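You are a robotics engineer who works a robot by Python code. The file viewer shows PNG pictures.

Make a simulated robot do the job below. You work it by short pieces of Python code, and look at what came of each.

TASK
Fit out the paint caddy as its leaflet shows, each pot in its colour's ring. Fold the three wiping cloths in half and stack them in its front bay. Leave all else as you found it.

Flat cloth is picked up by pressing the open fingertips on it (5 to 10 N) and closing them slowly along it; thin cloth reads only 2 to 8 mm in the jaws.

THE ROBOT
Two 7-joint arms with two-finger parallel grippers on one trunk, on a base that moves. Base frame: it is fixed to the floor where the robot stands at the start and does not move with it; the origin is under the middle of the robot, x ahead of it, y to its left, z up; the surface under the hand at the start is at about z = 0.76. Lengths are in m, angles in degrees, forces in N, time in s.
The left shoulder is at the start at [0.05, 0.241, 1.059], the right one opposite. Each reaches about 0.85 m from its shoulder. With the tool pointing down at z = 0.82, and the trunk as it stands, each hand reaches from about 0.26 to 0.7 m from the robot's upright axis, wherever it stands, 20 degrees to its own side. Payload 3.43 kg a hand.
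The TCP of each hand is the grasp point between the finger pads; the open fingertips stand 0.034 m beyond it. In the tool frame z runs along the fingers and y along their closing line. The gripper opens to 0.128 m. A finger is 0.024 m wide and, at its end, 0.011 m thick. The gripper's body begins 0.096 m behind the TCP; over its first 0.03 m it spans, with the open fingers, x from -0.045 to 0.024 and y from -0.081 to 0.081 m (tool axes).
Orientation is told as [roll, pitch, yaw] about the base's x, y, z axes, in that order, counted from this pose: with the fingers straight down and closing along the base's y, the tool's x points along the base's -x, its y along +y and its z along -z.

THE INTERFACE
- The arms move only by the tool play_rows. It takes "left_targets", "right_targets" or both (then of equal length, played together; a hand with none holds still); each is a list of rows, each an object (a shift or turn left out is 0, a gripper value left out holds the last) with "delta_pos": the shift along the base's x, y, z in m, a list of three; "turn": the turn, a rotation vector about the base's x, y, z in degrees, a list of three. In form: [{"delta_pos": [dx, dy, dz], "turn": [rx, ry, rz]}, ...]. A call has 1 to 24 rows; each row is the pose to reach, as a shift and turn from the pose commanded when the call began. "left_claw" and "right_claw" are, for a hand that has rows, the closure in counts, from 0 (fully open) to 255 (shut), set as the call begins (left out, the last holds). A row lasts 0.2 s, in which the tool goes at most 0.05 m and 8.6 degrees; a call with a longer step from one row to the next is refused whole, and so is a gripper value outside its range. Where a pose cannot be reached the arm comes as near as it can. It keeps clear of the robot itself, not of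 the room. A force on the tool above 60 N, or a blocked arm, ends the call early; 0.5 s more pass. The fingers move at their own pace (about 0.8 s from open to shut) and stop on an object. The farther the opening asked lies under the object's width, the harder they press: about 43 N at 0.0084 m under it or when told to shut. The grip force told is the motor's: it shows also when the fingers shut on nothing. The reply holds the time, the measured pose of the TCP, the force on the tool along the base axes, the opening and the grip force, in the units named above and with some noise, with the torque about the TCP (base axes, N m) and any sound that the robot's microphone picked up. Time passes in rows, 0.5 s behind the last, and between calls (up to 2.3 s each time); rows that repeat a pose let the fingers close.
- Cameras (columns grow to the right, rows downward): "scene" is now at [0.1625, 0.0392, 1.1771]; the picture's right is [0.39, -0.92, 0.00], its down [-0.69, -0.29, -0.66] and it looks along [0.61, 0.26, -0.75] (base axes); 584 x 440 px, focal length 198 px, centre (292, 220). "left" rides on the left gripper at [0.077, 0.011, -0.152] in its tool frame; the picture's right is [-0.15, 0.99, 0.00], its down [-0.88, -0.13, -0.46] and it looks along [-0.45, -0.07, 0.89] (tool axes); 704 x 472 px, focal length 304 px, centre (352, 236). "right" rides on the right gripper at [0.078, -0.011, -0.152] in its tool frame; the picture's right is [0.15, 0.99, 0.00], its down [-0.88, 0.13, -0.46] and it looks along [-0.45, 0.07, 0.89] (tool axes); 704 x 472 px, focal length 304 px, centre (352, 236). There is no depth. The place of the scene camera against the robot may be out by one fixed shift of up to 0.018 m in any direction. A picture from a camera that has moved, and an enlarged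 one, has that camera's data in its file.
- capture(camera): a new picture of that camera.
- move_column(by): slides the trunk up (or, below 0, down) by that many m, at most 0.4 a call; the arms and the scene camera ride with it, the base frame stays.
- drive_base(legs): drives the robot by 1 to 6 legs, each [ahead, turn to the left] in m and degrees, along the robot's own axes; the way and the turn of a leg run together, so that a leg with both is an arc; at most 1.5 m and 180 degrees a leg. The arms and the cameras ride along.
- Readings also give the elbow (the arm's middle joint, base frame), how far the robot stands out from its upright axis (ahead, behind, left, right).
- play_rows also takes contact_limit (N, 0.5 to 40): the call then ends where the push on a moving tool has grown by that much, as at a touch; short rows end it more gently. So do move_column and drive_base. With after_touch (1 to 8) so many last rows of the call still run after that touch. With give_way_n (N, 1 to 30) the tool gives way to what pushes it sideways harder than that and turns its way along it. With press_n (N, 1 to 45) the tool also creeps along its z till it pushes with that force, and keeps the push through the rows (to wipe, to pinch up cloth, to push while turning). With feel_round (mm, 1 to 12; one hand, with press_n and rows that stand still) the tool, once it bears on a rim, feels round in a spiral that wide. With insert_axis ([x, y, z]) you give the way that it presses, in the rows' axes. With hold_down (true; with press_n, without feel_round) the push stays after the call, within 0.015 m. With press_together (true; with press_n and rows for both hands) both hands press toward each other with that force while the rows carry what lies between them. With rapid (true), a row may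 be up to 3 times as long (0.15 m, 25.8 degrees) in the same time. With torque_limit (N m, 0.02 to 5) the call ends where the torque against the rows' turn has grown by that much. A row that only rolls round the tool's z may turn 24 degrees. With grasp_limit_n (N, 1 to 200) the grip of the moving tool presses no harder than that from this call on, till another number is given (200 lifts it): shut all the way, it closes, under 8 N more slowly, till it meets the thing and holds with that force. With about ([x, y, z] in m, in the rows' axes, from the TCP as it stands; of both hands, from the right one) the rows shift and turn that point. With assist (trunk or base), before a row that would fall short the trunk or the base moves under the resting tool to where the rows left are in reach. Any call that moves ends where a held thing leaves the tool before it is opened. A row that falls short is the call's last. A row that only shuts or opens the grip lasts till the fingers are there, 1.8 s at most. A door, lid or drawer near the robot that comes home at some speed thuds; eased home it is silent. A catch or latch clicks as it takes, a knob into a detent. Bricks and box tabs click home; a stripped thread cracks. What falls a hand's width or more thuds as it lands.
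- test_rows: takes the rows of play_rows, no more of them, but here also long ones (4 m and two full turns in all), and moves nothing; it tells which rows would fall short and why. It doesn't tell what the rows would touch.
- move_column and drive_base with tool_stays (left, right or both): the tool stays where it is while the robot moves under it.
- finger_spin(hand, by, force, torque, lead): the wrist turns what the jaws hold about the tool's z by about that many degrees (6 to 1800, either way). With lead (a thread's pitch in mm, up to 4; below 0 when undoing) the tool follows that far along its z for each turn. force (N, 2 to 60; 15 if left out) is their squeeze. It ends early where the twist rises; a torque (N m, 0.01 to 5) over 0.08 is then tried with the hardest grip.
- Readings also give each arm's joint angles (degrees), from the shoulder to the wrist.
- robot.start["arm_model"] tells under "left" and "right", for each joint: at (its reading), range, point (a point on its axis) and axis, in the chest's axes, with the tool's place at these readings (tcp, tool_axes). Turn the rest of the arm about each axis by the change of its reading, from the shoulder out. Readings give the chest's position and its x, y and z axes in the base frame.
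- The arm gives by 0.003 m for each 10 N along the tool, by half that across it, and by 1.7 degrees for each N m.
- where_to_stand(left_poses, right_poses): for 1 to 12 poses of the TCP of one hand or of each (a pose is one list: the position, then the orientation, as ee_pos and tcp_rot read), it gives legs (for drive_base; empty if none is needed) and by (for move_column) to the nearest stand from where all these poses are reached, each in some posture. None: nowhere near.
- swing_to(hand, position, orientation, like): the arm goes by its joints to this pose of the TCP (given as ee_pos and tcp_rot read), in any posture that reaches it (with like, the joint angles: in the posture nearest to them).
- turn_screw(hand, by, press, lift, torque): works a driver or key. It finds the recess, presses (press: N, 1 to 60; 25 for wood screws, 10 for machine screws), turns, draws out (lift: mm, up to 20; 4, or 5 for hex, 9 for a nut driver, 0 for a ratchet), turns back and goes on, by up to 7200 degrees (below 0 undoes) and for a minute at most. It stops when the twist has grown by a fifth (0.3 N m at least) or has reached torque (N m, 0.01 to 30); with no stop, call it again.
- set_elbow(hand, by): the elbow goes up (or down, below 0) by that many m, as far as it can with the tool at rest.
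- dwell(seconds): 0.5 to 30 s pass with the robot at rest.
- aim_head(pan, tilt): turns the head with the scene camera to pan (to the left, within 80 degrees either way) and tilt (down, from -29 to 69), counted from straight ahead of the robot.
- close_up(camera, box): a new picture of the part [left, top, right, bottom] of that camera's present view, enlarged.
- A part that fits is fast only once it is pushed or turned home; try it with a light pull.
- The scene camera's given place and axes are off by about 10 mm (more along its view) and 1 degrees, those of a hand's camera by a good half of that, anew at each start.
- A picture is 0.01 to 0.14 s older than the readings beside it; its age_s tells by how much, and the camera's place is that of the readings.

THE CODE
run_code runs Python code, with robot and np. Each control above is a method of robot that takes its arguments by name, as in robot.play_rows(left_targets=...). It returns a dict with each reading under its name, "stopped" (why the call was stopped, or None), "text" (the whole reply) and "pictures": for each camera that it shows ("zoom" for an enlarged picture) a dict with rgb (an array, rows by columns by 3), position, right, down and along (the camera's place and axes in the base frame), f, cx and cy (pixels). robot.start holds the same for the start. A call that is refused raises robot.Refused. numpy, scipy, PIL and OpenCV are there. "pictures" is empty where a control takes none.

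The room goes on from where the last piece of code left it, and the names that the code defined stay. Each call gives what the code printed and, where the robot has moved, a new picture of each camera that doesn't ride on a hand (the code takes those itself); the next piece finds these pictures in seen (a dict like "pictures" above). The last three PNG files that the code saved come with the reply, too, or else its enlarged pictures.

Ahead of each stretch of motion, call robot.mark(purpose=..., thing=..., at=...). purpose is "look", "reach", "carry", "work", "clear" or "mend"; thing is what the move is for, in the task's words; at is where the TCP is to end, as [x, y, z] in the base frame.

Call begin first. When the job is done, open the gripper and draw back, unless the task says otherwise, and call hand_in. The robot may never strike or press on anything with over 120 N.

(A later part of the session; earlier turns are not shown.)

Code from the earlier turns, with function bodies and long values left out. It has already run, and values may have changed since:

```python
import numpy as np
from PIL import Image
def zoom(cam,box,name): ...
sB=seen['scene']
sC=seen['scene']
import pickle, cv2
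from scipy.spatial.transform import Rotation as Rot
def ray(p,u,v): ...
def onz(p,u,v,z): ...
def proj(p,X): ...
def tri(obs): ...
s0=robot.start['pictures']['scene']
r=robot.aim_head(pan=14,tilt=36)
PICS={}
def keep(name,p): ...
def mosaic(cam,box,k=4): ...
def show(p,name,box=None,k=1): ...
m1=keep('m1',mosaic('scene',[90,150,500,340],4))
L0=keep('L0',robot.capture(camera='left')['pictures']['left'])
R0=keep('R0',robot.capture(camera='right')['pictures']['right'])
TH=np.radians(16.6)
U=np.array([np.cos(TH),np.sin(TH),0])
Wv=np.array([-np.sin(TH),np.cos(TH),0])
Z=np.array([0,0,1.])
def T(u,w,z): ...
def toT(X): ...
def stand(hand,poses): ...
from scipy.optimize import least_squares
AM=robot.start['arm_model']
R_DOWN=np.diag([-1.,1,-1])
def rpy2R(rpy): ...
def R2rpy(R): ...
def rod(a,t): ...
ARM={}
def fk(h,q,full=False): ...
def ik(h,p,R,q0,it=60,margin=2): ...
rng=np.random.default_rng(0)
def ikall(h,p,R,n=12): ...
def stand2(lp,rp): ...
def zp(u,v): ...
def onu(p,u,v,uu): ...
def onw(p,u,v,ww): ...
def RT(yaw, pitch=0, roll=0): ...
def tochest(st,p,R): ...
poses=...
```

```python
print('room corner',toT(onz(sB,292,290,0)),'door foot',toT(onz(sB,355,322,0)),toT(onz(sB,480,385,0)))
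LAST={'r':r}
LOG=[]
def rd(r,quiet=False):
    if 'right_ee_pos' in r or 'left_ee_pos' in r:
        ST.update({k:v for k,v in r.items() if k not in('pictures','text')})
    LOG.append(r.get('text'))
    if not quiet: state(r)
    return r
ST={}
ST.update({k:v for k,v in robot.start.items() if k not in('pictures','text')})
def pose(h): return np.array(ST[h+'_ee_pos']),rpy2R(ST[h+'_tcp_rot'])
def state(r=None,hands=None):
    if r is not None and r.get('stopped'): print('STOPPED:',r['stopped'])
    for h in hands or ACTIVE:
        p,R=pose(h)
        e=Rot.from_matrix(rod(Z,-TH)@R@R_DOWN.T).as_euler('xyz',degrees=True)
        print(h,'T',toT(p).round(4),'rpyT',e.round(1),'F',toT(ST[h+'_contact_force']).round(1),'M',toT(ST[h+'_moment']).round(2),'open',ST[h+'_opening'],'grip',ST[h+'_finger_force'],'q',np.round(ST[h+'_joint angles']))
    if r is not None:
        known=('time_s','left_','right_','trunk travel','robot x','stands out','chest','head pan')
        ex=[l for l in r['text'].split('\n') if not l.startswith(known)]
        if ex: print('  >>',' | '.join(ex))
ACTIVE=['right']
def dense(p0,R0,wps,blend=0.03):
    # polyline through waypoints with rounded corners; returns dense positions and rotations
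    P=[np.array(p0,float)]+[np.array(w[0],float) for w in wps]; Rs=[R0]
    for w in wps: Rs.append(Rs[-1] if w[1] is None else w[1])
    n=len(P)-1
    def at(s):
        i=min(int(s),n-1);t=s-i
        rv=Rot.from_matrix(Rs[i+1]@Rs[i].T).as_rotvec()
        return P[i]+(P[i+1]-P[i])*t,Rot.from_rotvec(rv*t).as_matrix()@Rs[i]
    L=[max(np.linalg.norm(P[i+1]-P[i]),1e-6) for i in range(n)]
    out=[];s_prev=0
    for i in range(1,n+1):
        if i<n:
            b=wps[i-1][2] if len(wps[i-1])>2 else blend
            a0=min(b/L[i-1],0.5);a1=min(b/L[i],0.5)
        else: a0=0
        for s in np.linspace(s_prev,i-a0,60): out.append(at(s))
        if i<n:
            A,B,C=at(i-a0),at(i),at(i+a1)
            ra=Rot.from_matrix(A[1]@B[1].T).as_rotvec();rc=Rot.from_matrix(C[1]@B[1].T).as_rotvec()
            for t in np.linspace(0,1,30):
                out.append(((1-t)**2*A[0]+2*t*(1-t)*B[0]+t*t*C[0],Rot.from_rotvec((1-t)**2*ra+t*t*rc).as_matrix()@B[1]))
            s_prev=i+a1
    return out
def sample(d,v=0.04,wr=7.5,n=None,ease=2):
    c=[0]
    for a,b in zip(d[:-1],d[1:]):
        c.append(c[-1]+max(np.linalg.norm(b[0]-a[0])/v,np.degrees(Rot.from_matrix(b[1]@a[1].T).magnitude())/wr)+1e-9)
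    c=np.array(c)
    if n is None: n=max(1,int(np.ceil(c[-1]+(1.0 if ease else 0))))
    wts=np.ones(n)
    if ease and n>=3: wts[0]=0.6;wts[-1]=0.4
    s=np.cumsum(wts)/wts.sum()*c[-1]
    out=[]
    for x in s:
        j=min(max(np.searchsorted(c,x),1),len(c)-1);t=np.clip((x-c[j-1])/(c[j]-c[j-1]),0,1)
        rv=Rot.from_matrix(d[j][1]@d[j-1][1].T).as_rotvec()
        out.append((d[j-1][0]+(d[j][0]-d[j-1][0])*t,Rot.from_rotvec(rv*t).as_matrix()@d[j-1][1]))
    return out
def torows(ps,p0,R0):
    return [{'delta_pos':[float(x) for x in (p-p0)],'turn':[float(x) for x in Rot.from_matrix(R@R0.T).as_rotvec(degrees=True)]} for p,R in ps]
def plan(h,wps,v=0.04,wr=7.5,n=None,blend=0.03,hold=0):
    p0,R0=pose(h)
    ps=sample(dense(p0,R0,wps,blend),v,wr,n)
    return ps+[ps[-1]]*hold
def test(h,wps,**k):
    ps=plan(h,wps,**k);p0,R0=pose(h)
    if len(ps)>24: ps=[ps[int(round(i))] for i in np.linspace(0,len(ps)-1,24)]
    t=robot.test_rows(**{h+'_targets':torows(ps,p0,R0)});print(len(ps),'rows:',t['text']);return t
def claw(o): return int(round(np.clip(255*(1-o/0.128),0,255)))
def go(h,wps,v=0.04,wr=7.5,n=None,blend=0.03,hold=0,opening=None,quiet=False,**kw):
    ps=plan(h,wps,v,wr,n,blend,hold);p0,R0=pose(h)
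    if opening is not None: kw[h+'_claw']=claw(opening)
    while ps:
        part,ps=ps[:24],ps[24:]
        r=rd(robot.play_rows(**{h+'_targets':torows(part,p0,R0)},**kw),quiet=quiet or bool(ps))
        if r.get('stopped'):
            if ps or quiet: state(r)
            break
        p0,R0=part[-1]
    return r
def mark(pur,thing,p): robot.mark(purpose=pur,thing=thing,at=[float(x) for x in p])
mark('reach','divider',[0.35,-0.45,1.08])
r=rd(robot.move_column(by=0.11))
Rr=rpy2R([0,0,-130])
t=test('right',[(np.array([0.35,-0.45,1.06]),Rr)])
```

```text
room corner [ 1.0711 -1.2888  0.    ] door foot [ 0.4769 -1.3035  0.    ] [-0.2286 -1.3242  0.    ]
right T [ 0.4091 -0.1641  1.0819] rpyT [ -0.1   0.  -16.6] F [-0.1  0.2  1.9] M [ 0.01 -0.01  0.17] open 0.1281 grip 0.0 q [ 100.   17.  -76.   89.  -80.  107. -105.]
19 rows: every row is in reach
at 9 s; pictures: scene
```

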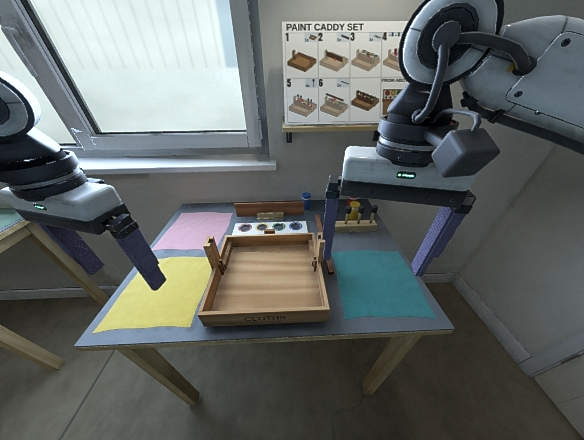

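```python
def snap(cam,name,box=None,k=4):
    if box is None: p=robot.capture(camera=cam)['pictures'][cam]
    else: p=mosaic(cam,box,k)
    p=dict(p);p['ST']=dict(ST);p['cam']=cam
    return keep(name,p)
m2=snap('scene','m2',[60,170,480,360],5)
L1=snap('left','L1');R1=snap('right','R1')
r=go('right',[(np.array([0.35,-0.45,1.06]),Rr)])
m3=snap('scene','m3',[160,180,460,350],6)
show(m2,'a.png');show(m3,'b.png')
```

```text
right T [ 0.2062 -0.5318  1.061 ] rpyT [   0.     0.2 -146.6] F [ 0.4  2.5 -0.2] M [-0.75  0.38  0.49] open 0.1281 grip 0.0 q [109.  86. -85. 109. -81. 111. -25.]
  >> right joints allow a turn about the tool's z of: [190.0, -140.0]
at 13 s; pictures: scene, b.png
```

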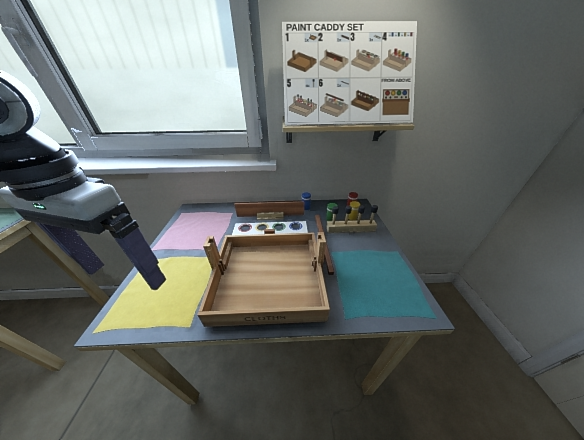

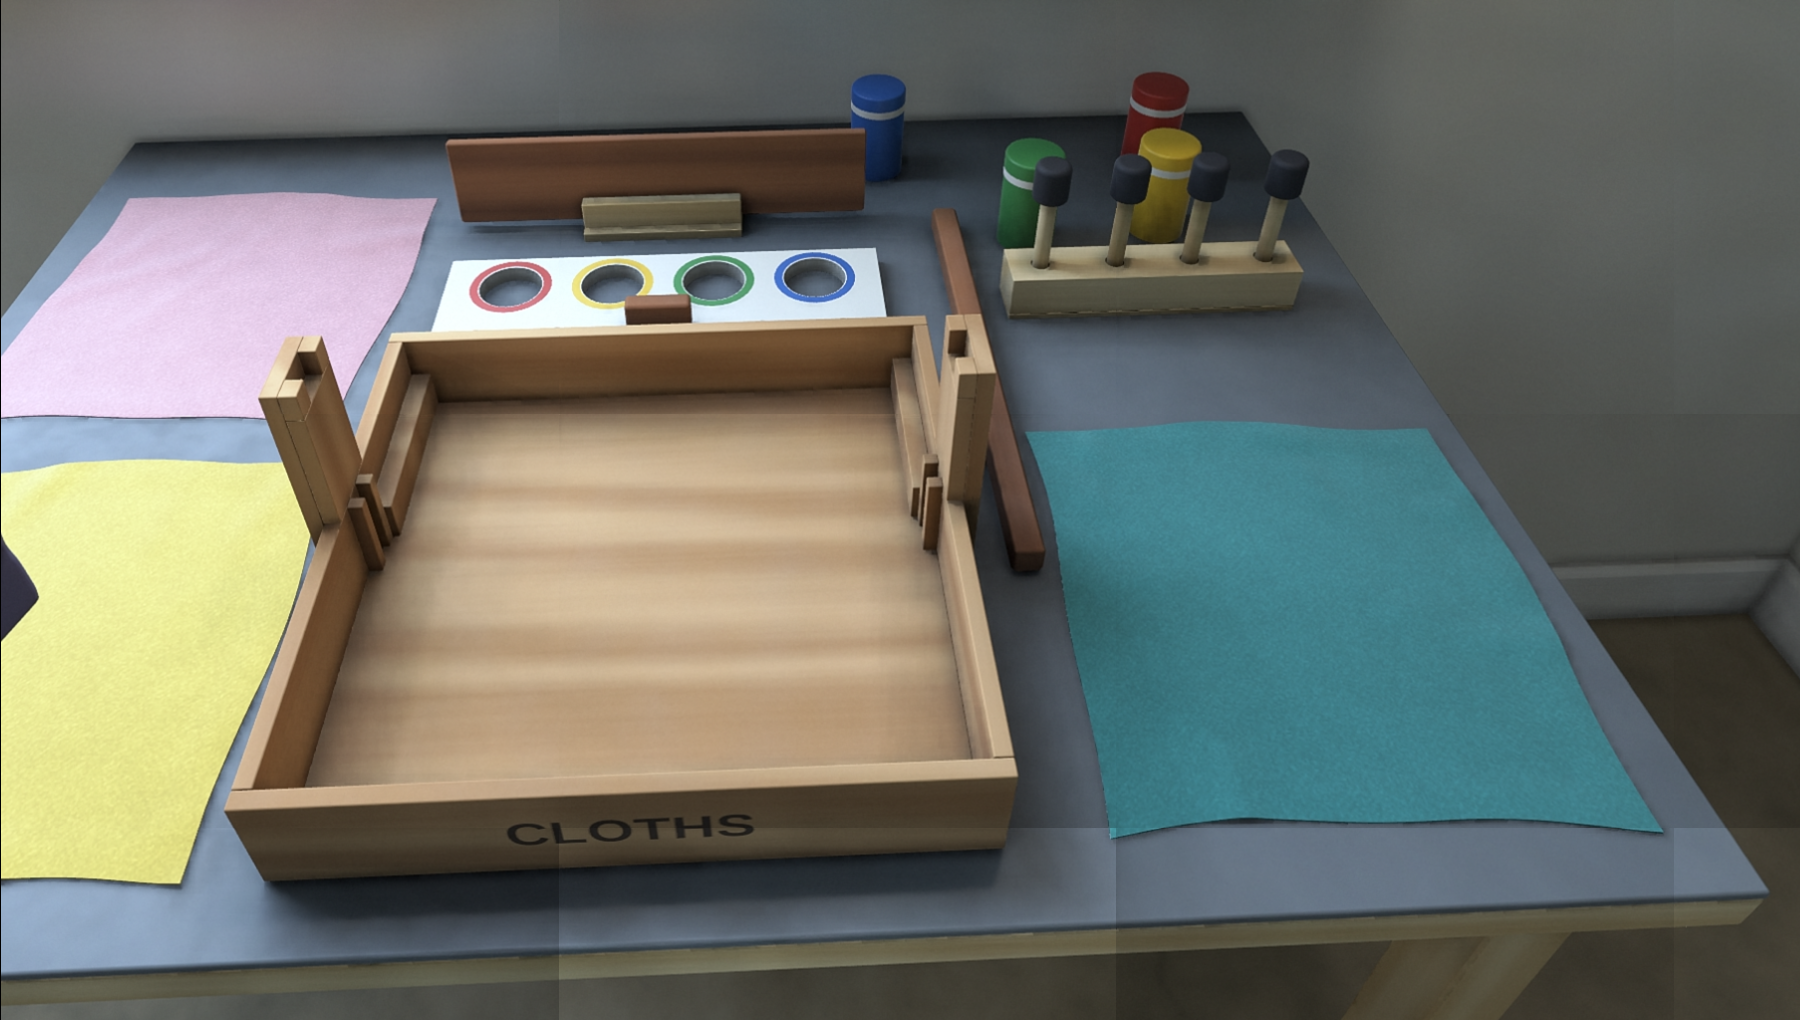

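```python
lf=snap('scene','leaf',[278,16,422,130],6)
R2=snap('right','R2')
mark('reach','divider',T(0.77,-0.075,1.06))
r=rd(robot.drive_base(legs=[[0.2288,56.6]]))
print(r['text'])
r=rd(robot.aim_head(pan=-42,tilt=50),quiet=True)
R3=snap('right','R3',[0,0,704,400],2)
show(R3,'a.png');show(lf,'b.png')
```

```text
right T [ 0.7731 -0.0764  1.0602] rpyT [  0.1   0.1 -90. ] F [-3.   2.9  0.2] M [-0.82 -0.63  0.49] open 0.1281 grip 0.0 q [108.  86. -85. 109. -81. 111. -25.]
time_s: 16.1
left_ee_pos: [0.0737, 0.5941, 1.0438]
left_tcp_rot: [0.0, 0.0, 56.5]
left_contact_force: [-0.2, -0.5, -0.4]
left_moment: [0.24, -0.06, -0.01]
left_opening: 0.1281
left_finger_force: 0.1
left_joint angles: [-8.9, 109.7, 20.6, 120.6, 112.2, -89.3, 35.6]
left_elbow: [-0.2, 0.469, 1.276]
right_ee_pos: [0.7627, 0.1476, 1.0602]
right_tcp_rot: [0.1, 0.1, -73.4]
right_contact_force: [-3.7, 1.9, 0.2]
right_moment: [-0.61, -0.84, 0.49]
right_opening: 0.1281
right_finger_force: 0.0
right_joint angles: [108.4, 86.1, -85.2, 109.2, -80.7, 111.3, -25.2]
right_elbow: [0.702, -0.125, 1.184]
trunk travel left (down, up): [-0.341, 0.061]
robot x, y, heading: [0.1963, 0.1023, 56.6]
stands out: [0.42, 0.28, 0.6, 0.61]
chest position: [0.195, 0.1049, 1.1693]
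chest axes: [[0.5525, 0.8335, -0.0001], [-0.8335, 0.5525, -0.0001], [0.0, 0.0001, 1.0]]
head pan, tilt: [14.0, 36.0]
at 18 s; pictures: scene, a.png, b.png
```

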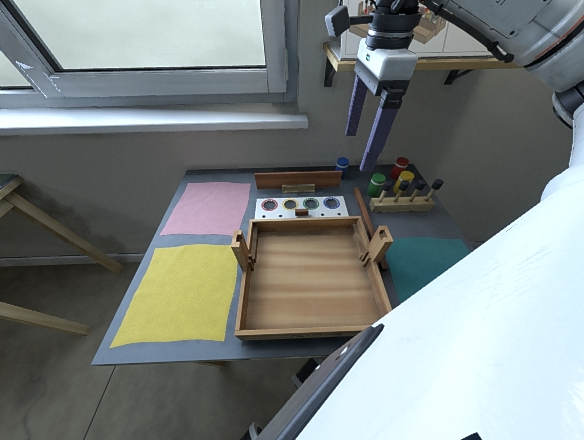

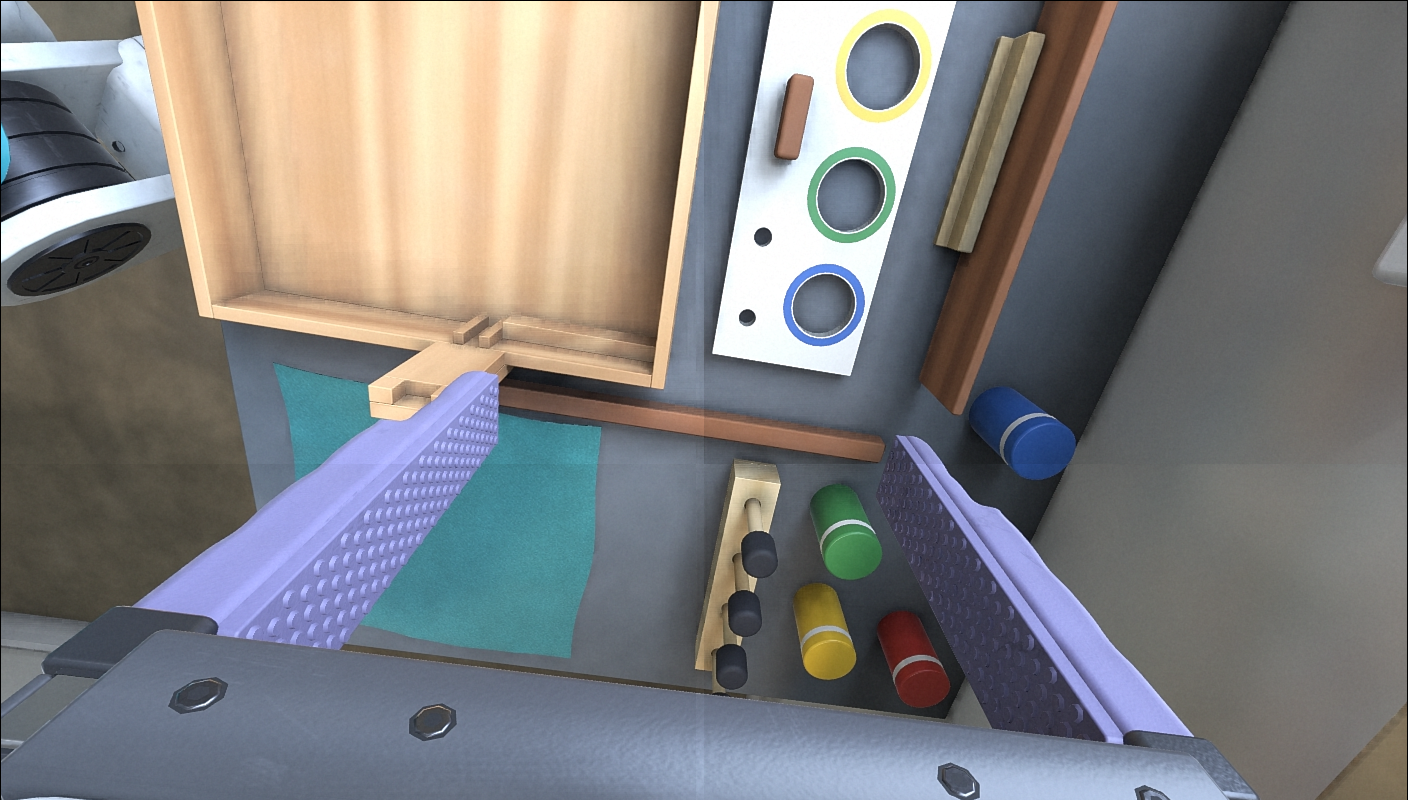

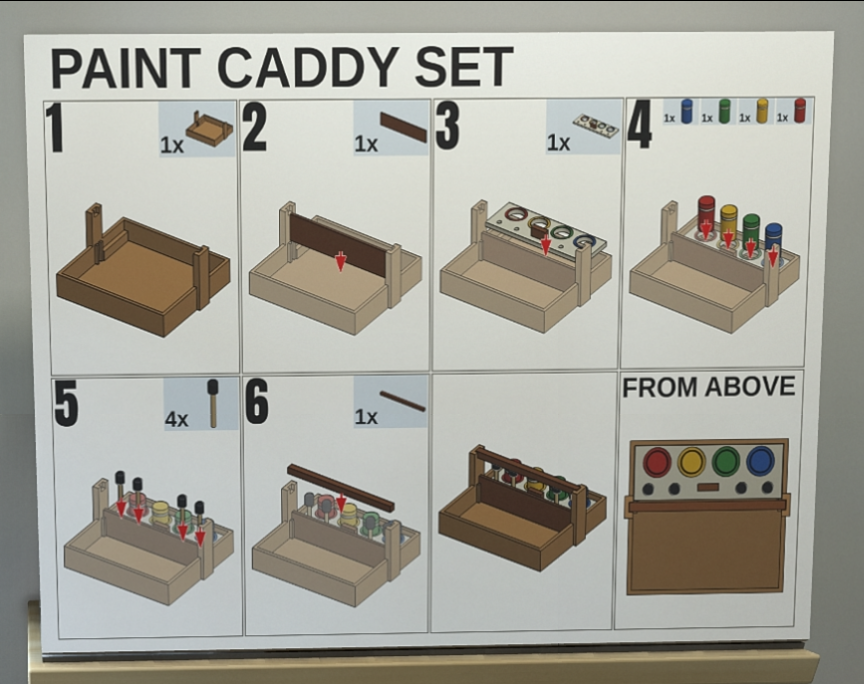

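```python
m4=snap('scene','m4',[220,145,460,350],6)
s4=snap('scene','s4')
show(m4,'a.png')
sM2=dict(m2);sM2['f']=m2['f']/5;sM2['cx']=292;sM2['cy']=220
print('shelf FL',toT(tri([(sM2,283,127),(s4,338,61)])[0]))
print('shelf BL',toT(tri([(sM2,286,132),(s4,324,46)])[0]))
print('sill FR',toT(tri([(sM2,276,166),(s4,308,121)])[0]))
print(toT(m4['position']))
```

```text
shelf FL [ 0.876  -0.0273  1.1803]
shelf BL [ 1.0145 -0.0288  1.1592]
sill FR [1.0508 0.0074 0.9847]
[0.3688 0.086  1.2846]
at 18 s; pictures: a.png
```

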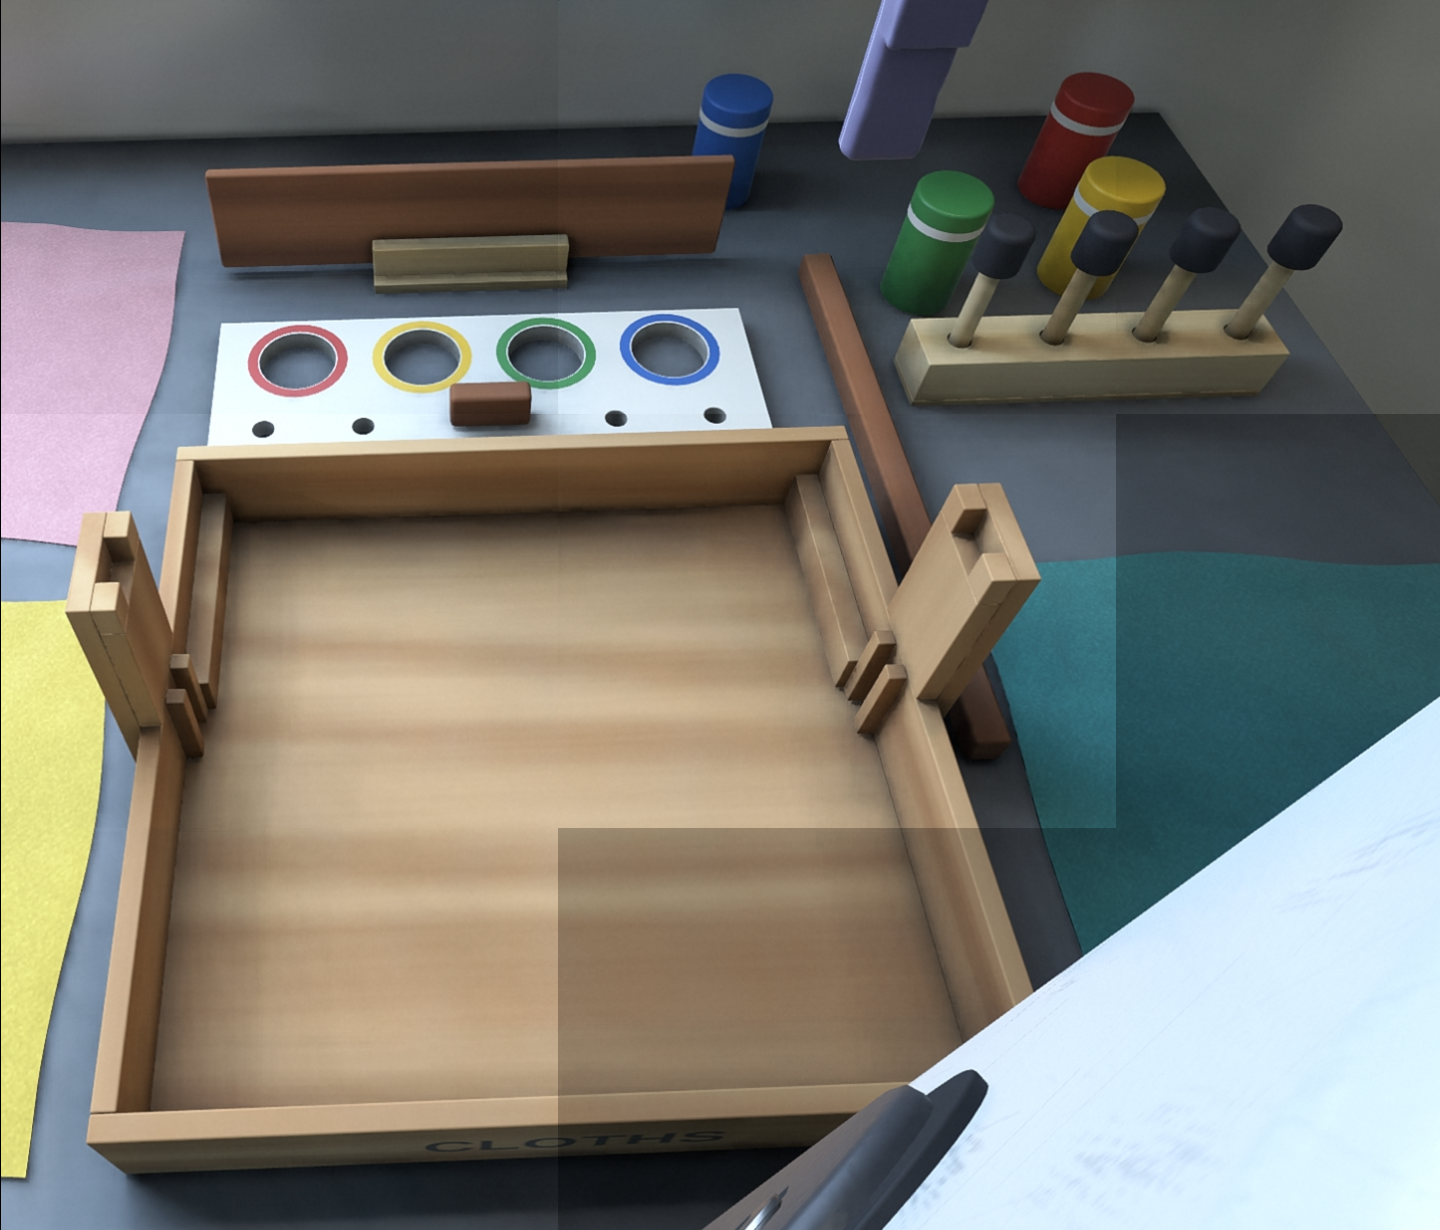

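```python
m5=snap('scene','m5',[300,0,584,180],5)
show(m5,'a.png')
show(sC,'b.png',[255,225,400,280],8)
show(m2,'c.png',[1200,0,2100,700],1)
```

```text
at 18 s; pictures: a.png, b.png, c.png
```

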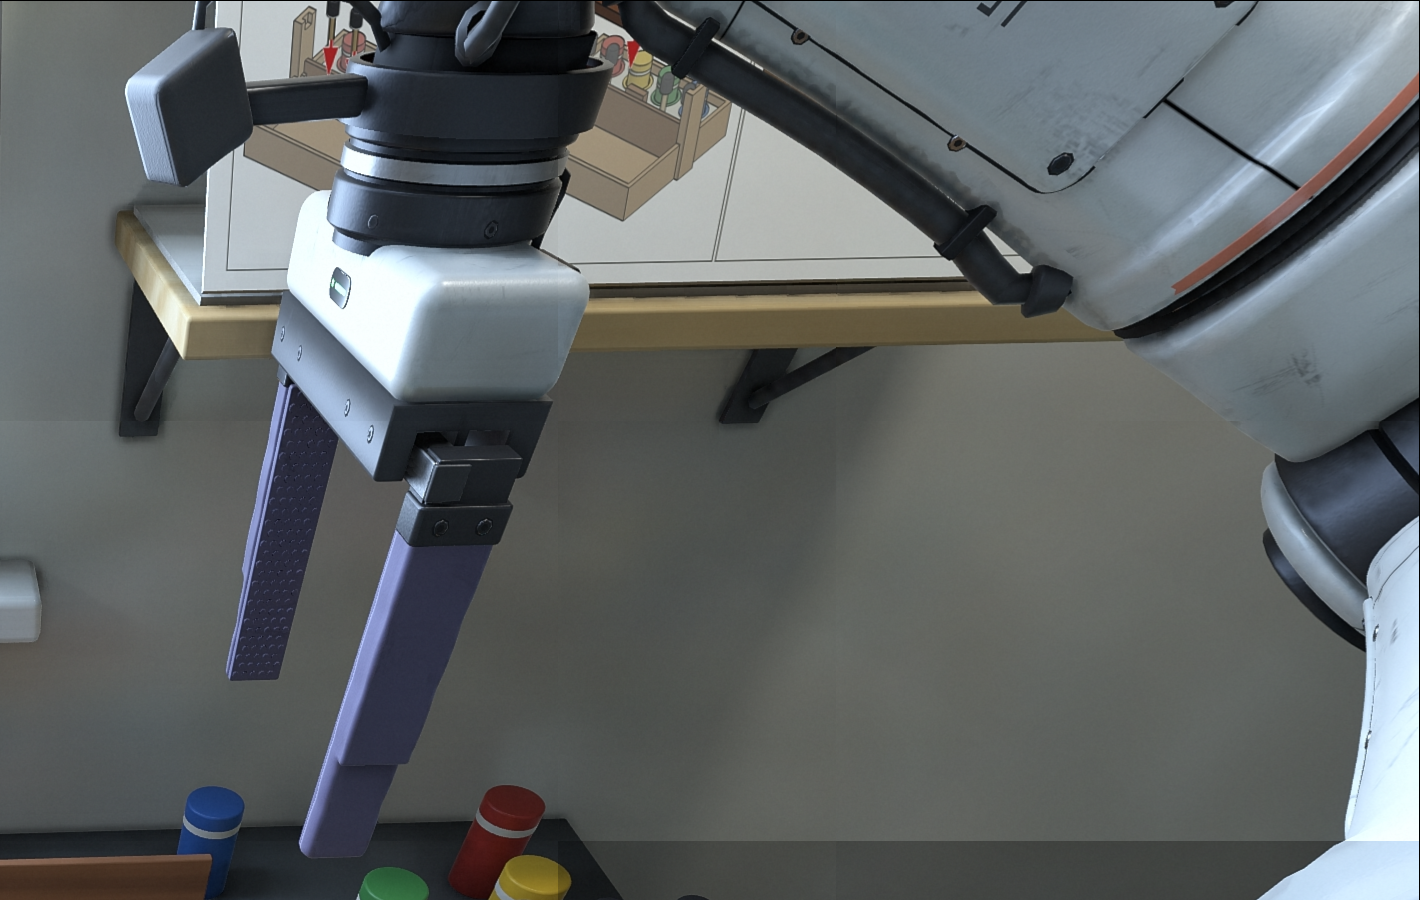

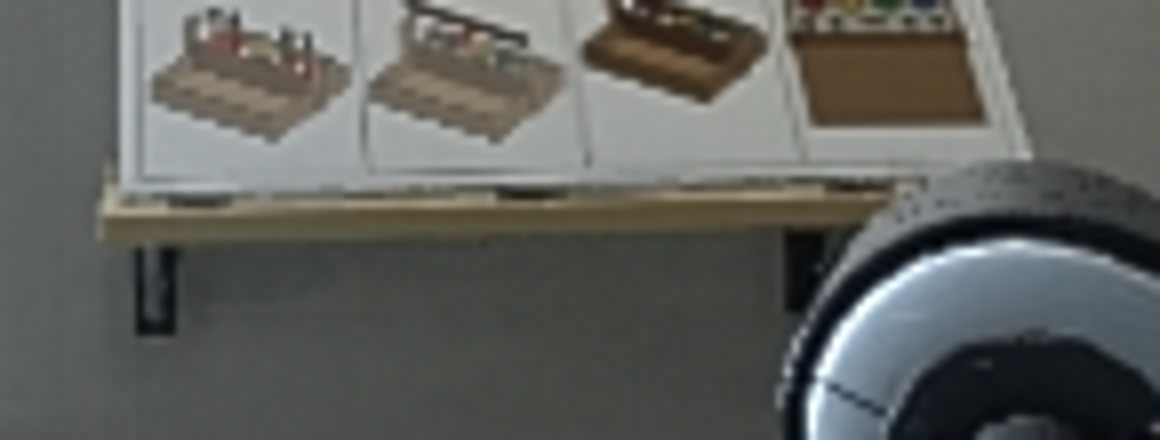

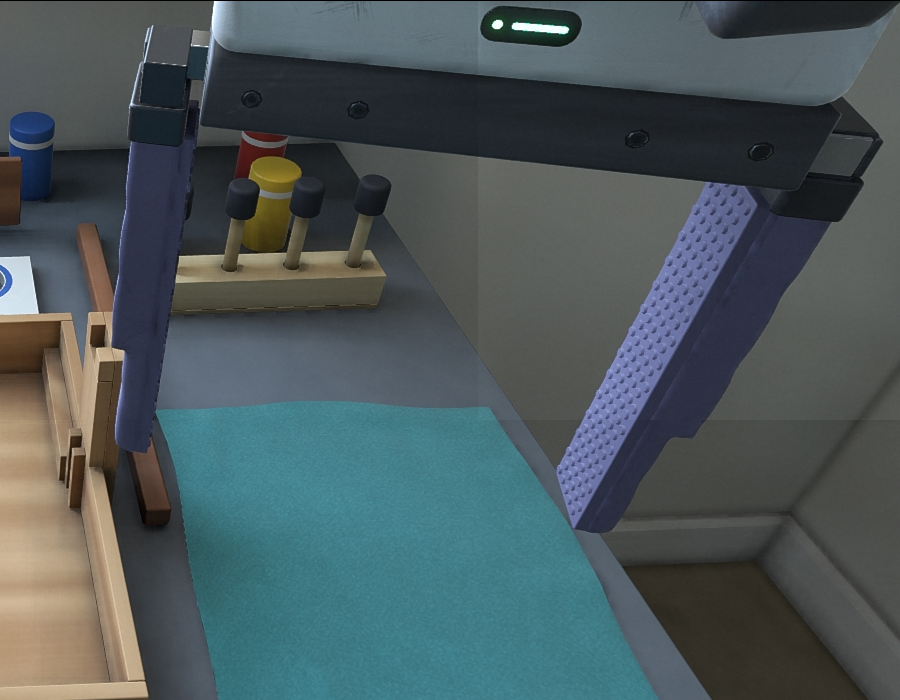

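```python
from PIL import ImageDraw
OBS={} # name -> {pic:(u,v)}
def add(pic,**k):
    for n,uv in k.items(): OBS.setdefault(n,{})[pic]=uv
add('m4',cBL=(177,448),cBR=(846,427),cFL=(87,1143),lpOF=(66,612),lpIF=(117,610),lpIB=(127,512),lpOB=(83,514),rpIB=(954,485),rpOB=(1000,484),rpOF=(1040,579),rpIF=(995,581),
    plBL=(221,323),plBR=(738,308),rR=(298,360),rY=(422,356),rG=(546,353),rB=(670,349),h1=(263,429),h2=(363,426),h3=(616,418),h4=(715,415),stFR=(1288,352),stBL=(911,320),pinkBR=(185,232),hoTR=(568,235),hoTL=(373,240))
add('m3',cBL=(391,334),cBR=(925,317),cFL=(225,809),cFR=(1018,776),lpOF=(259,399),lpIF=(298,397),lpIB=(321,337),lpOB=(286,338),rpIB=(946,315),rpOB=(980,314),rpOF=(995,373),rpIF=(958,374),
    plBL=(452,261),plBR=(876,248),rR=(510,286),rY=(613,283),rG=(713,280),rB=(815,277),stFR=(1302,269),stBL=(1004,249),pinkBR=(437,199),teFL=(1112,838),teBL=(1027,433),teBR=(1428,429),teFR=(1663,832),hoTR=(740,194),hoTL=(582,198))
add('R3',cFR=(199,317),cBR=(664,388),rpIF=(369,385),rpOF=(371,417),plBR=(850,376),plFR=(713,354),rY=(884,66),rG=(852,195),rB=(824,305),h3=(763,237),h4=(747,317),teFL=(274,364),teBL=(601,427),teBR=(571,657),stBL=(780,484))
add('m1',cBL=(515,243),cBR=(905,232),cFL=(369,554),cFR=(979,529),lpOF=(404,257),teFL=(1050,584),teFR=(1467,580),teBR=(1272,314),plBL=(561,207),plBR=(867,199),pinkBR=(553,171))
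add('R0',cFR=(385,210),teFL=(343,201),teFR=(153,216))
m1['cam']='scene';R0['cam']='right';L0['cam']='left'
m1['ST']=robot.start;R0['ST']=robot.start;L0['ST']=robot.start
def crops(pic,names=None,half=20,k=5,out='a.png',P=None,cols=8):
    p=PICS[pic];names=names or [n for n in OBS if pic in OBS[n]]
    n=len(names);S=2*half*k
    im=Image.new('RGB',(cols*S,((n+cols-1)//cols)*S))
    src=Image.fromarray(p['rgb'])
    for i,nm in enumerate(names):
        u,v=OBS[nm][pic];u0,v0=int(round(u))-half,int(round(v))-half
        c=src.crop((u0,v0,u0+2*half,v0+2*half)).resize((S,S),Image.BICUBIC)
        a=np.asarray(c).astype(float);lo,hi=np.percentile(a,[0.5,99.5]);c=Image.fromarray(np.clip((a-lo)/(hi-lo+1)*255,0,255).astype(np.uint8))
        d=ImageDraw.Draw(c);x,y=(u-u0+0.5)*k,(v-v0+0.5)*k
        for dx,dy in[(1,0),(-1,0),(0,1),(0,-1)]: d.line([x+dx*5,y+dy*5,x+dx*18,y+dy*18],fill=(255,0,255))
        if P is not None and nm in P:
            q=proj(cal(p),P[nm])[0];x,y=(q[0]-u0+0.5)*k,(q[1]-v0+0.5)*k;d.ellipse([x-3,y-3,x+3,y+3],outline=(0,255,0))
        d.text((3,3),nm,fill=(255,0,0));d.rectangle([0,0,S-1,S-1],outline=(0,0,0))
        im.paste(c,((i%cols)*S,(i//cols)*S))
    im.save(out)
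crops('m4',out='a.png');crops('m3',out='b.png');crops('R3',out='c.png')
```

```text
at 18 s; pictures: a.png, b.png, c.png
```

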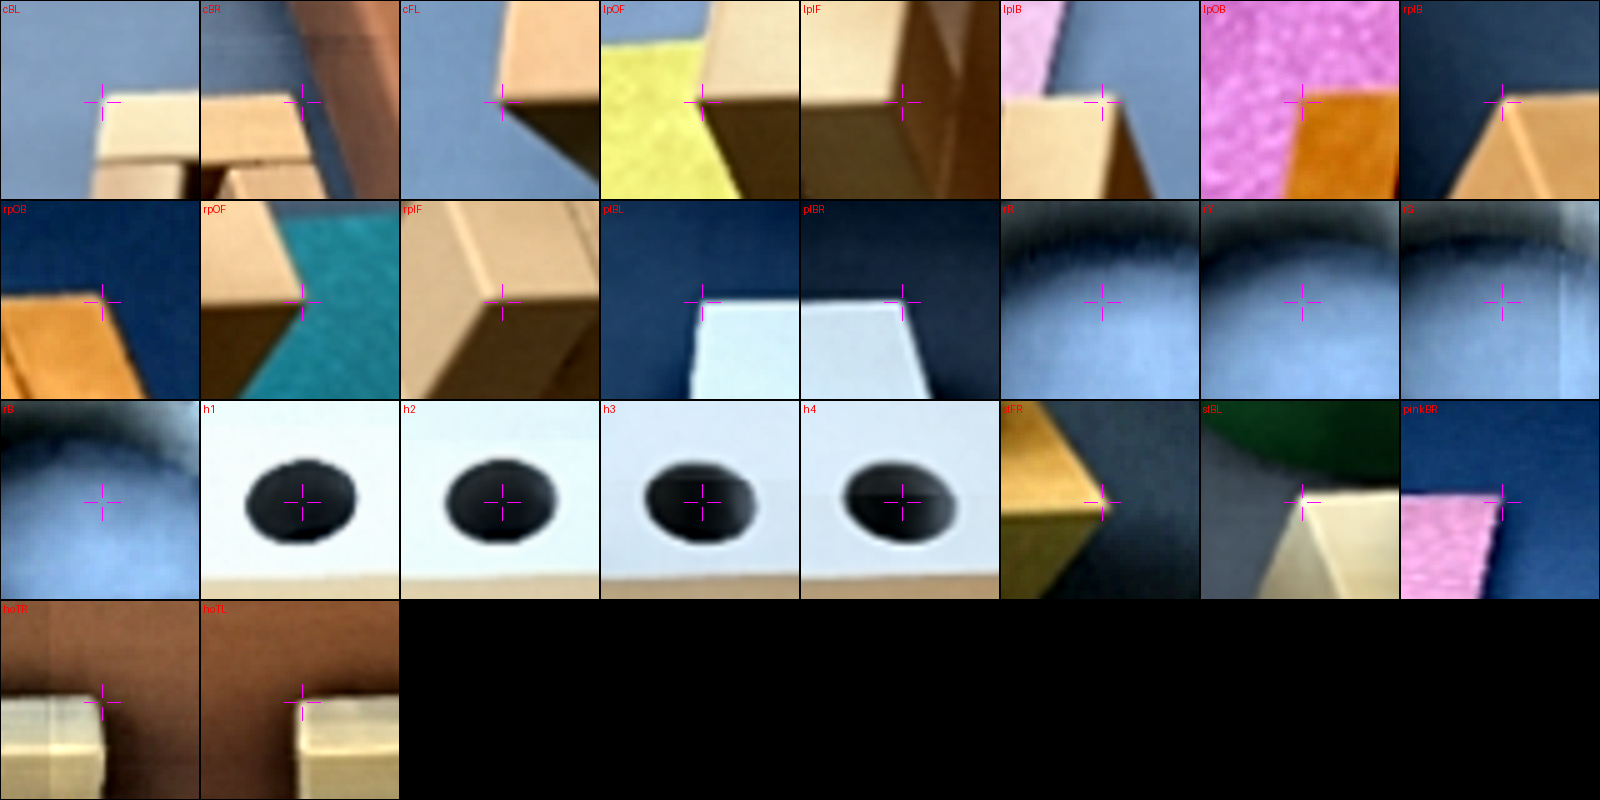

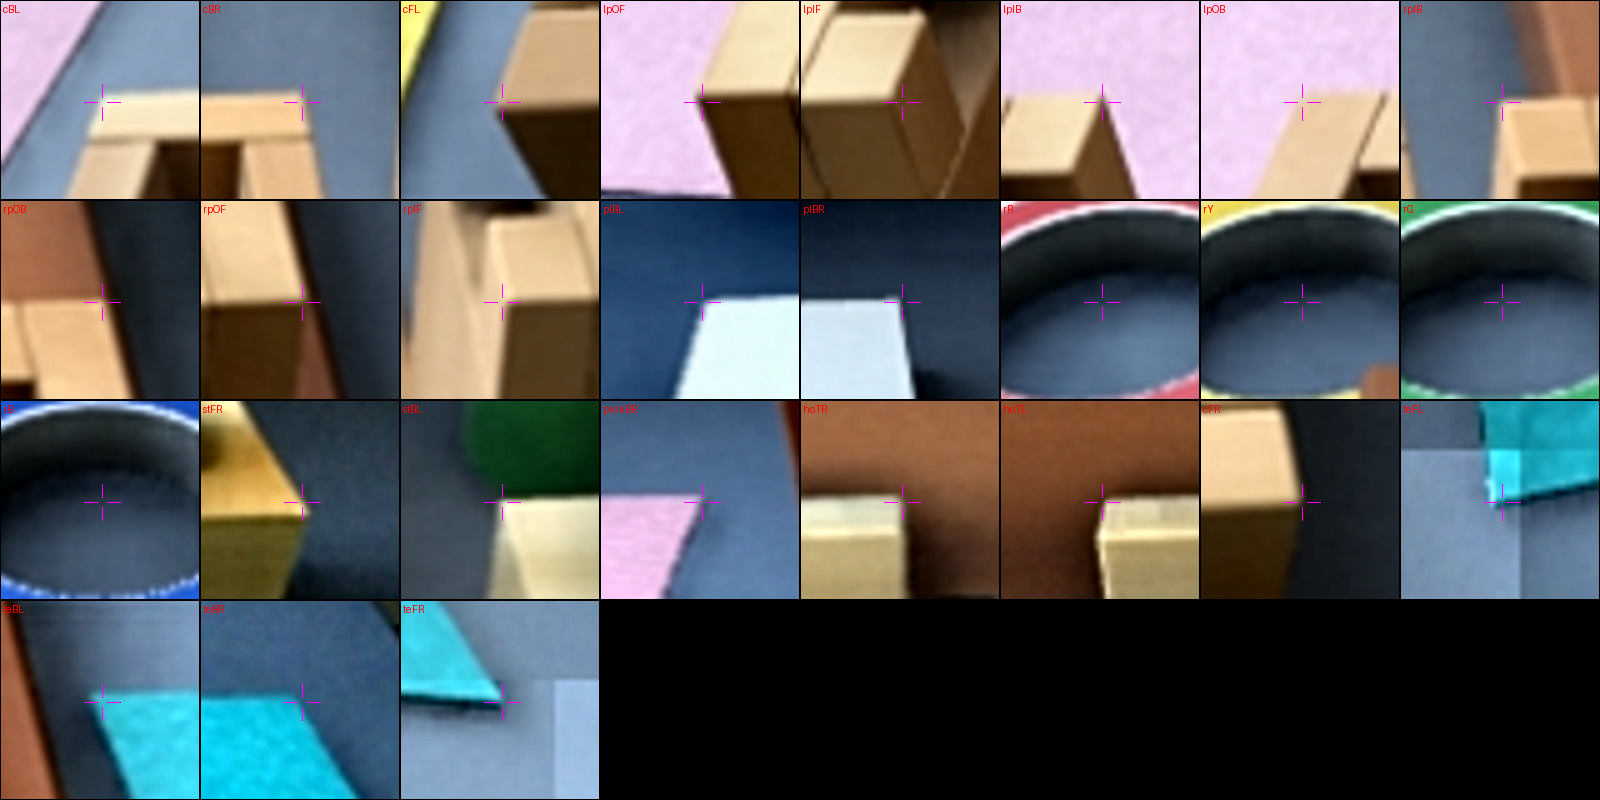

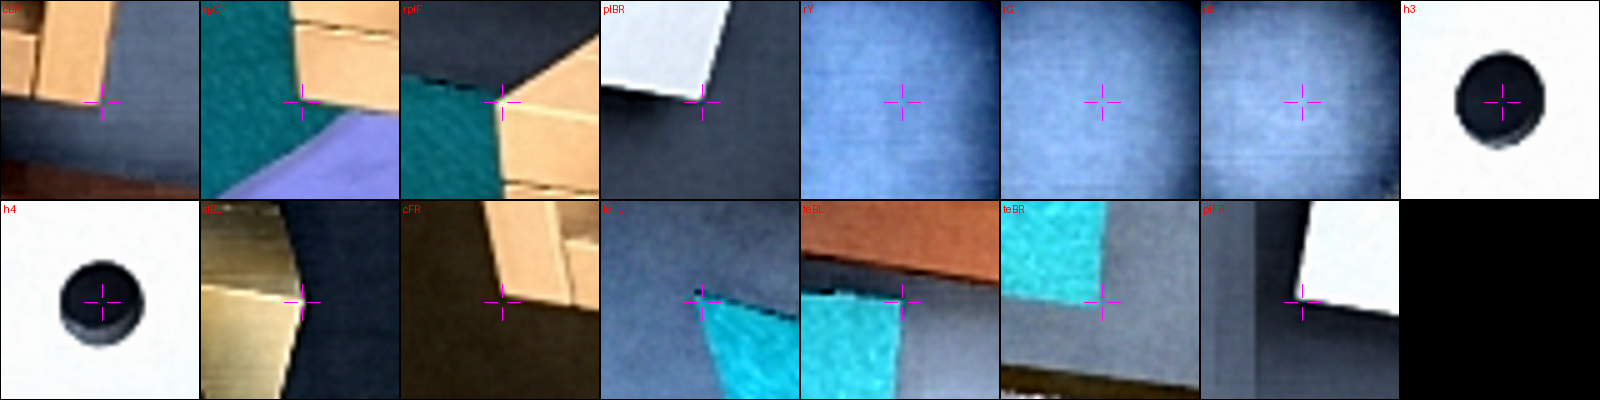

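```python
def fix(pic,k=5,**kw):
    for n,(dx,dy) in kw.items():
        u,v=OBS[n][pic];OBS[n][pic]=(u+dx/k,v+dy/k)
fix('m4',cBL=(1,-8),cBR=(-10,-8),cFL=(-6,-3),lpOF=(-5,-2),lpIF=(-12,0),lpIB=(16,-6),lpOB=(-3,-10),rpIB=(0,-6),rpOB=(-2,-8),rpOF=(2,-3),rpIF=(-10,-3),plBL=(-1,-3),plBR=(1,-3),h1=(-1,0),h2=(-1,0),h3=(-2,1),h4=(-2,1),stFR=(8,6),stBL=(-3,-8),pinkBR=(-2,-7),hoTR=(-5,-6),hoTL=(-2,-2))
fix('m3',cBL=(0,-9),cBR=(0,-9),cFL=(-8,7),lpOF=(-5,-8),lpIF=(-10,-4),lpIB=(0,-8),lpOB=(2,-8),rpIB=(-2,-2),rpOB=(2,-2),rpOF=(2,0),rpIF=(5,0),plBL=(1,-3),plBR=(-3,-3),stFR=(7,10),stBL=(-2,-3),pinkBR=(0,-6),hoTR=(0,-4),hoTL=(2,-4),cFR=(-3,2),teFL=(-8,2),teBL=(-10,-8),teBR=(-4,-5),teFR=(2,0))
fix('R3',cBR=(-2,4),rpOF=(-2,-3),rpIF=(-6,0),plBR=(0,-2),h3=(-2,-2),h4=(0,1),stBL=(2,0),cFR=(0,-6),teFL=(-3,-6),teBL=(0,-2),teBR=(-3,4),plFR=(-7,-4))
def ringfit(pic,name,rad):
    # outer edge of the coloured ring on the white plate
    p=PICS[pic];u,v=OBS[name][pic];g=cv2.GaussianBlur(p['rgb'].astype(np.float32),(0,0),0.8)
    sat=g.min(2)
    from scipy.ndimage import map_coordinates as mc
    # rough ellipse from the plate plane
    C=onz(p,u,v,0.775);pts=[]
    for a in np.linspace(0,2*np.pi,120,endpoint=False):
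        rr=np.linspace(rad-0.003,rad+0.003,41)
        q=proj(p,C+np.outer(rr,[np.cos(a),np.sin(a),0]))
        s=mc(sat,[q[:,1],q[:,0]],order=1,mode='nearest');d=np.diff(s)
        j=d.argmax()
        if d[j]>1.5 and s[-1]>s[0]+25 and 2<j<37:
            w=np.clip(d[max(j-4,0):j+5],0,None);jj=(np.arange(max(j-4,0),max(j-4,0)+len(w))*w).sum()/w.sum()+0.5
            pts.append(C[:2]+np.interp(jj,np.arange(41),rr)*np.array([np.cos(a),np.sin(a)]))
    pts=np.array(pts)
    f=least_squares(lambda x:np.linalg.norm(pts-x[:2],axis=1)-x[2],[*C[:2],rad],loss='cauchy',f_scale=3e-4)
    OBS[name][pic]=tuple(proj(p,[f.x[0],f.x[1],0.775])[0])
    return len(pts),round(f.x[2],4),np.round(np.array(OBS[name][pic])-[u,v],1),round(np.median(np.abs(f.fun))*1e3,2)
for pic in['m4','m3','R3']:
    for n in['rR','rY','rG','rB']:
        if pic in OBS[n]: print(pic,n,ringfit(pic,n,0.0295))
CAL={c:np.zeros(9) for c in['scene','right','left']}
PERR={}
def cal(p,C=None,pe=None):
    c=(C or CAL)[p['cam']]
    A=np.stack([p['right'],p['down'],p['along']],1)
    uu,_,vv=np.linalg.svd(A);A=uu@vv
    q=dict(p);pos=np.array(p['position'])+A@c[3:6]
    if p['cam']=='scene': pos=pos+np.array(p['ST']['chest axes']).T@c[6:9]
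    B=A@Rot.from_rotvec(c[:3]).as_matrix()
    if pe is None: pe=PERR.get(id(p))
    if pe is not None: pos=pos+pe[3:];B=Rot.from_rotvec(pe[:3]).as_matrix()@B
    q['position']=pos;q['right'],q['down'],q['along']=B.T
    q['cx']=p['cx']-0.5;q['cy']=p['cy']-0.5
    return q
SIG={'R0':1.2,'m1':2,'L0':1.2}
TOBS=[] # (pic, hand, tool point name, u, v)
TP0={} # name -> (prior xyz, sigma)
def BA(extra=None,verbose=True):
    global PTS,TPT
    names=[n for n in OBS if len(OBS[n])>=2]
    pics=sorted({q for n in names for q in OBS[n]}|{t[0] for t in TOBS})
    X0=np.array([tri([(cal(PICS[q]),*uv) for q,uv in OBS[n].items()])[0] for n in names])
    cams=['scene','right','left'];tn=list(TP0)
    x0=np.r_[np.concatenate([CAL[c] for c in cams]),np.zeros(6*len(pics)),X0.ravel(),np.array([TP0[t][0] for t in tn]).ravel()]
    def un(x):
        C={c:x[9*i:9*i+9] for i,c in enumerate(cams)};o=27
        pe={q:x[o+6*i:o+6*i+6] for i,q in enumerate(pics)};o+=6*len(pics)
        P={n:x[o+3*i:o+3*i+3] for i,n in enumerate(names)};o+=3*len(names)
        TP={n:x[o+3*i:o+3*i+3] for i,n in enumerate(tn)}
        return C,pe,P,TP
    byp={q:[n for n in names if q in OBS[n]] for q in pics}
    def res(x,det=False):
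        C,pe,P,TP=un(x);out=[];D={}
        cp={q:cal(PICS[q],C,pe[q]) for q in pics}
        for q in pics:
            if byp[q]:
                e=proj(cp[q],np.array([P[n] for n in byp[q]]))-np.array([OBS[n][q] for n in byp[q]])
                out.append(e.ravel()/SIG.get(q,0.8));D[q]=dict(zip(byp[q],e))
            out.append(pe[q]/np.r_[[0.001]*3,[0.0006]*3])
        for q,h,n,u,v in TOBS:
            S=PICS[q]['ST'];X=np.array(S[h+'_ee_pos'])+rpy2R(S[h+'_tcp_rot'])@TP[n]
            cq=cal(PICS[q],C,np.zeros(6)) if PICS[q]['cam']==h else cp[q]
            e=proj(cq,X)[0]-[u,v];out.append(e/2.0);D.setdefault(q,{})[h[0]+':'+n]=e
        for n in tn: out.append((TP[n]-TP0[n][0])/TP0[n][1])
        out.append(C['scene']/np.r_[[0.015]*3,0.007,0.007,0.012,[0.01]*3])
        for c in['right','left']: out.append(C[c]/np.r_[[0.008]*3,0.004,0.004,0.006,[0.01]*3])
        if extra: out.append(np.array(extra(P)))
        return D if det else np.concatenate(out)
    f=least_squares(res,x0,loss='soft_l1',f_scale=2,x_scale=0.001)
    C,pe,PTS,TPT=un(f.x)
    for c in cams: CAL[c]=C[c].copy()
    for q in pics: PERR[id(PICS[q])]=pe[q].copy()
    if verbose:
        for c in cams: print(c,np.degrees(CAL[c][:3]).round(2),(CAL[c][3:]*1e3).round(1))
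        for q,d in res(f.x,True).items():
            e=np.array(list(d.values()));print(q,'rms',np.sqrt((e**2).mean()).round(2),'pe',np.degrees(pe[q][:3]).round(2),(pe[q][3:]*1e3).round(1),{n:v.round(1) for n,v in d.items() if np.abs(v).max()>2})
    return PTS
P=BA()
for n in P: print(n,toT(P[n]))
```

```text
m4 rR (120, np.float64(0.0299), array([-0.7, -0.4]), np.float64(0.12))
m4 rY (115, np.float64(0.0299), array([-0.4, -0.2]), np.float64(0.14))
m4 rG (113, np.float64(0.03), array([-0.4, -1. ]), np.float64(0.11))
m4 rB (120, np.float64(0.03), array([-0.9, -0.8]), np.float64(0.15))
m3 rR (120, np.float64(0.0297), array([ 0.4, -0.1]), np.float64(0.18))
m3 rY (105, np.float64(0.0297), array([-0.7, -0.4]), np.float64(0.21))
m3 rG (111, np.float64(0.0297), array([ 0.4, -0.6]), np.float64(0.2))
m3 rB (120, np.float64(0.0299), array([-0.8, -0.7]), np.float64(0.18))
R3 rY (104, np.float64(0.0287), array([-1.2,  1.3]), np.float64(0.05))
R3 rG (114, np.float64(0.0288), array([-1.3,  1.1]), np.float64(0.05))
R3 rB (120, np.float64(0.0288), array([-0.6,  0.8]), np.float64(0.07))
scene [ 0.06 -0.23  0.48] [-0.2  0.3 10.8 -0.2 -1.9 -5.9]
right [ 0.21  0.12 -0.36] [ 2.4 -2.3 -5.3  0.  -0.  -0. ]
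left [ 0.  0. -0.] [ 0.  0.  0. -0.  0. -0.]
R0 rms 0.83 pe [-0.  0.  0.] [-0.1 -0.   0. ] {}
R3 rms 0.15 pe [-0. -0.  0.] [ 0.1 -0.  -0. ] {}
m1 rms 0.72 pe [ 0.01 -0.01  0.  ] [0.1 0.2 0.1] {}
m3 rms 0.16 pe [-0.01  0.02  0.  ] [-0.1 -0.1 -0.2] {}
m4 rms 0.15 pe [ 0.   -0.01 -0.  ] [ 0.  -0.   0.1] {}
cBL [0.7591 0.198  0.8238]
cBR [ 0.7568 -0.1329  0.8237]
cFL [0.4585 0.2    0.8205]
lpOF [0.6076 0.2076 0.9131]
lpIF [0.6076 0.1901 0.9131]
lpIB [0.6511 0.19   0.9134]
lpOB [0.6525 0.2082 0.9122]
rpIB [ 0.6491 -0.1233  0.9135]
rpOB [ 0.6493 -0.141   0.9132]
rpOF [ 0.6054 -0.1405  0.913 ]
rpIF [ 0.6054 -0.1231  0.9131]
plBL [0.8938 0.1932 0.7782]
plBR [ 0.893  -0.1173  0.7768]
rR [0.862  0.1466 0.777 ]
rY [0.8621 0.0743 0.7765]
rG [0.8614 0.0021 0.7767]
rB [ 0.8608 -0.0701  0.7768]
h3 [ 0.8091 -0.0315  0.7757]
h4 [ 0.8087 -0.0867  0.7756]
stFR [ 0.8185 -0.4037  0.7989]
stBL [ 0.8556 -0.2037  0.7996]
pinkBR [0.993  0.2255 0.7677]
hoTR [ 0.9447 -0.0185  0.7947]
hoTL [0.9433 0.1012 0.7966]
cFR [ 0.4553 -0.1303  0.8221]
teFL [ 0.4575 -0.1793  0.7624]
teBL [ 0.7104 -0.1924  0.7653]
teBR [ 0.6999 -0.4431  0.7646]
teFR [ 0.4472 -0.4288  0.7629]
at 18 s; pictures: none, as the robot has not moved
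```

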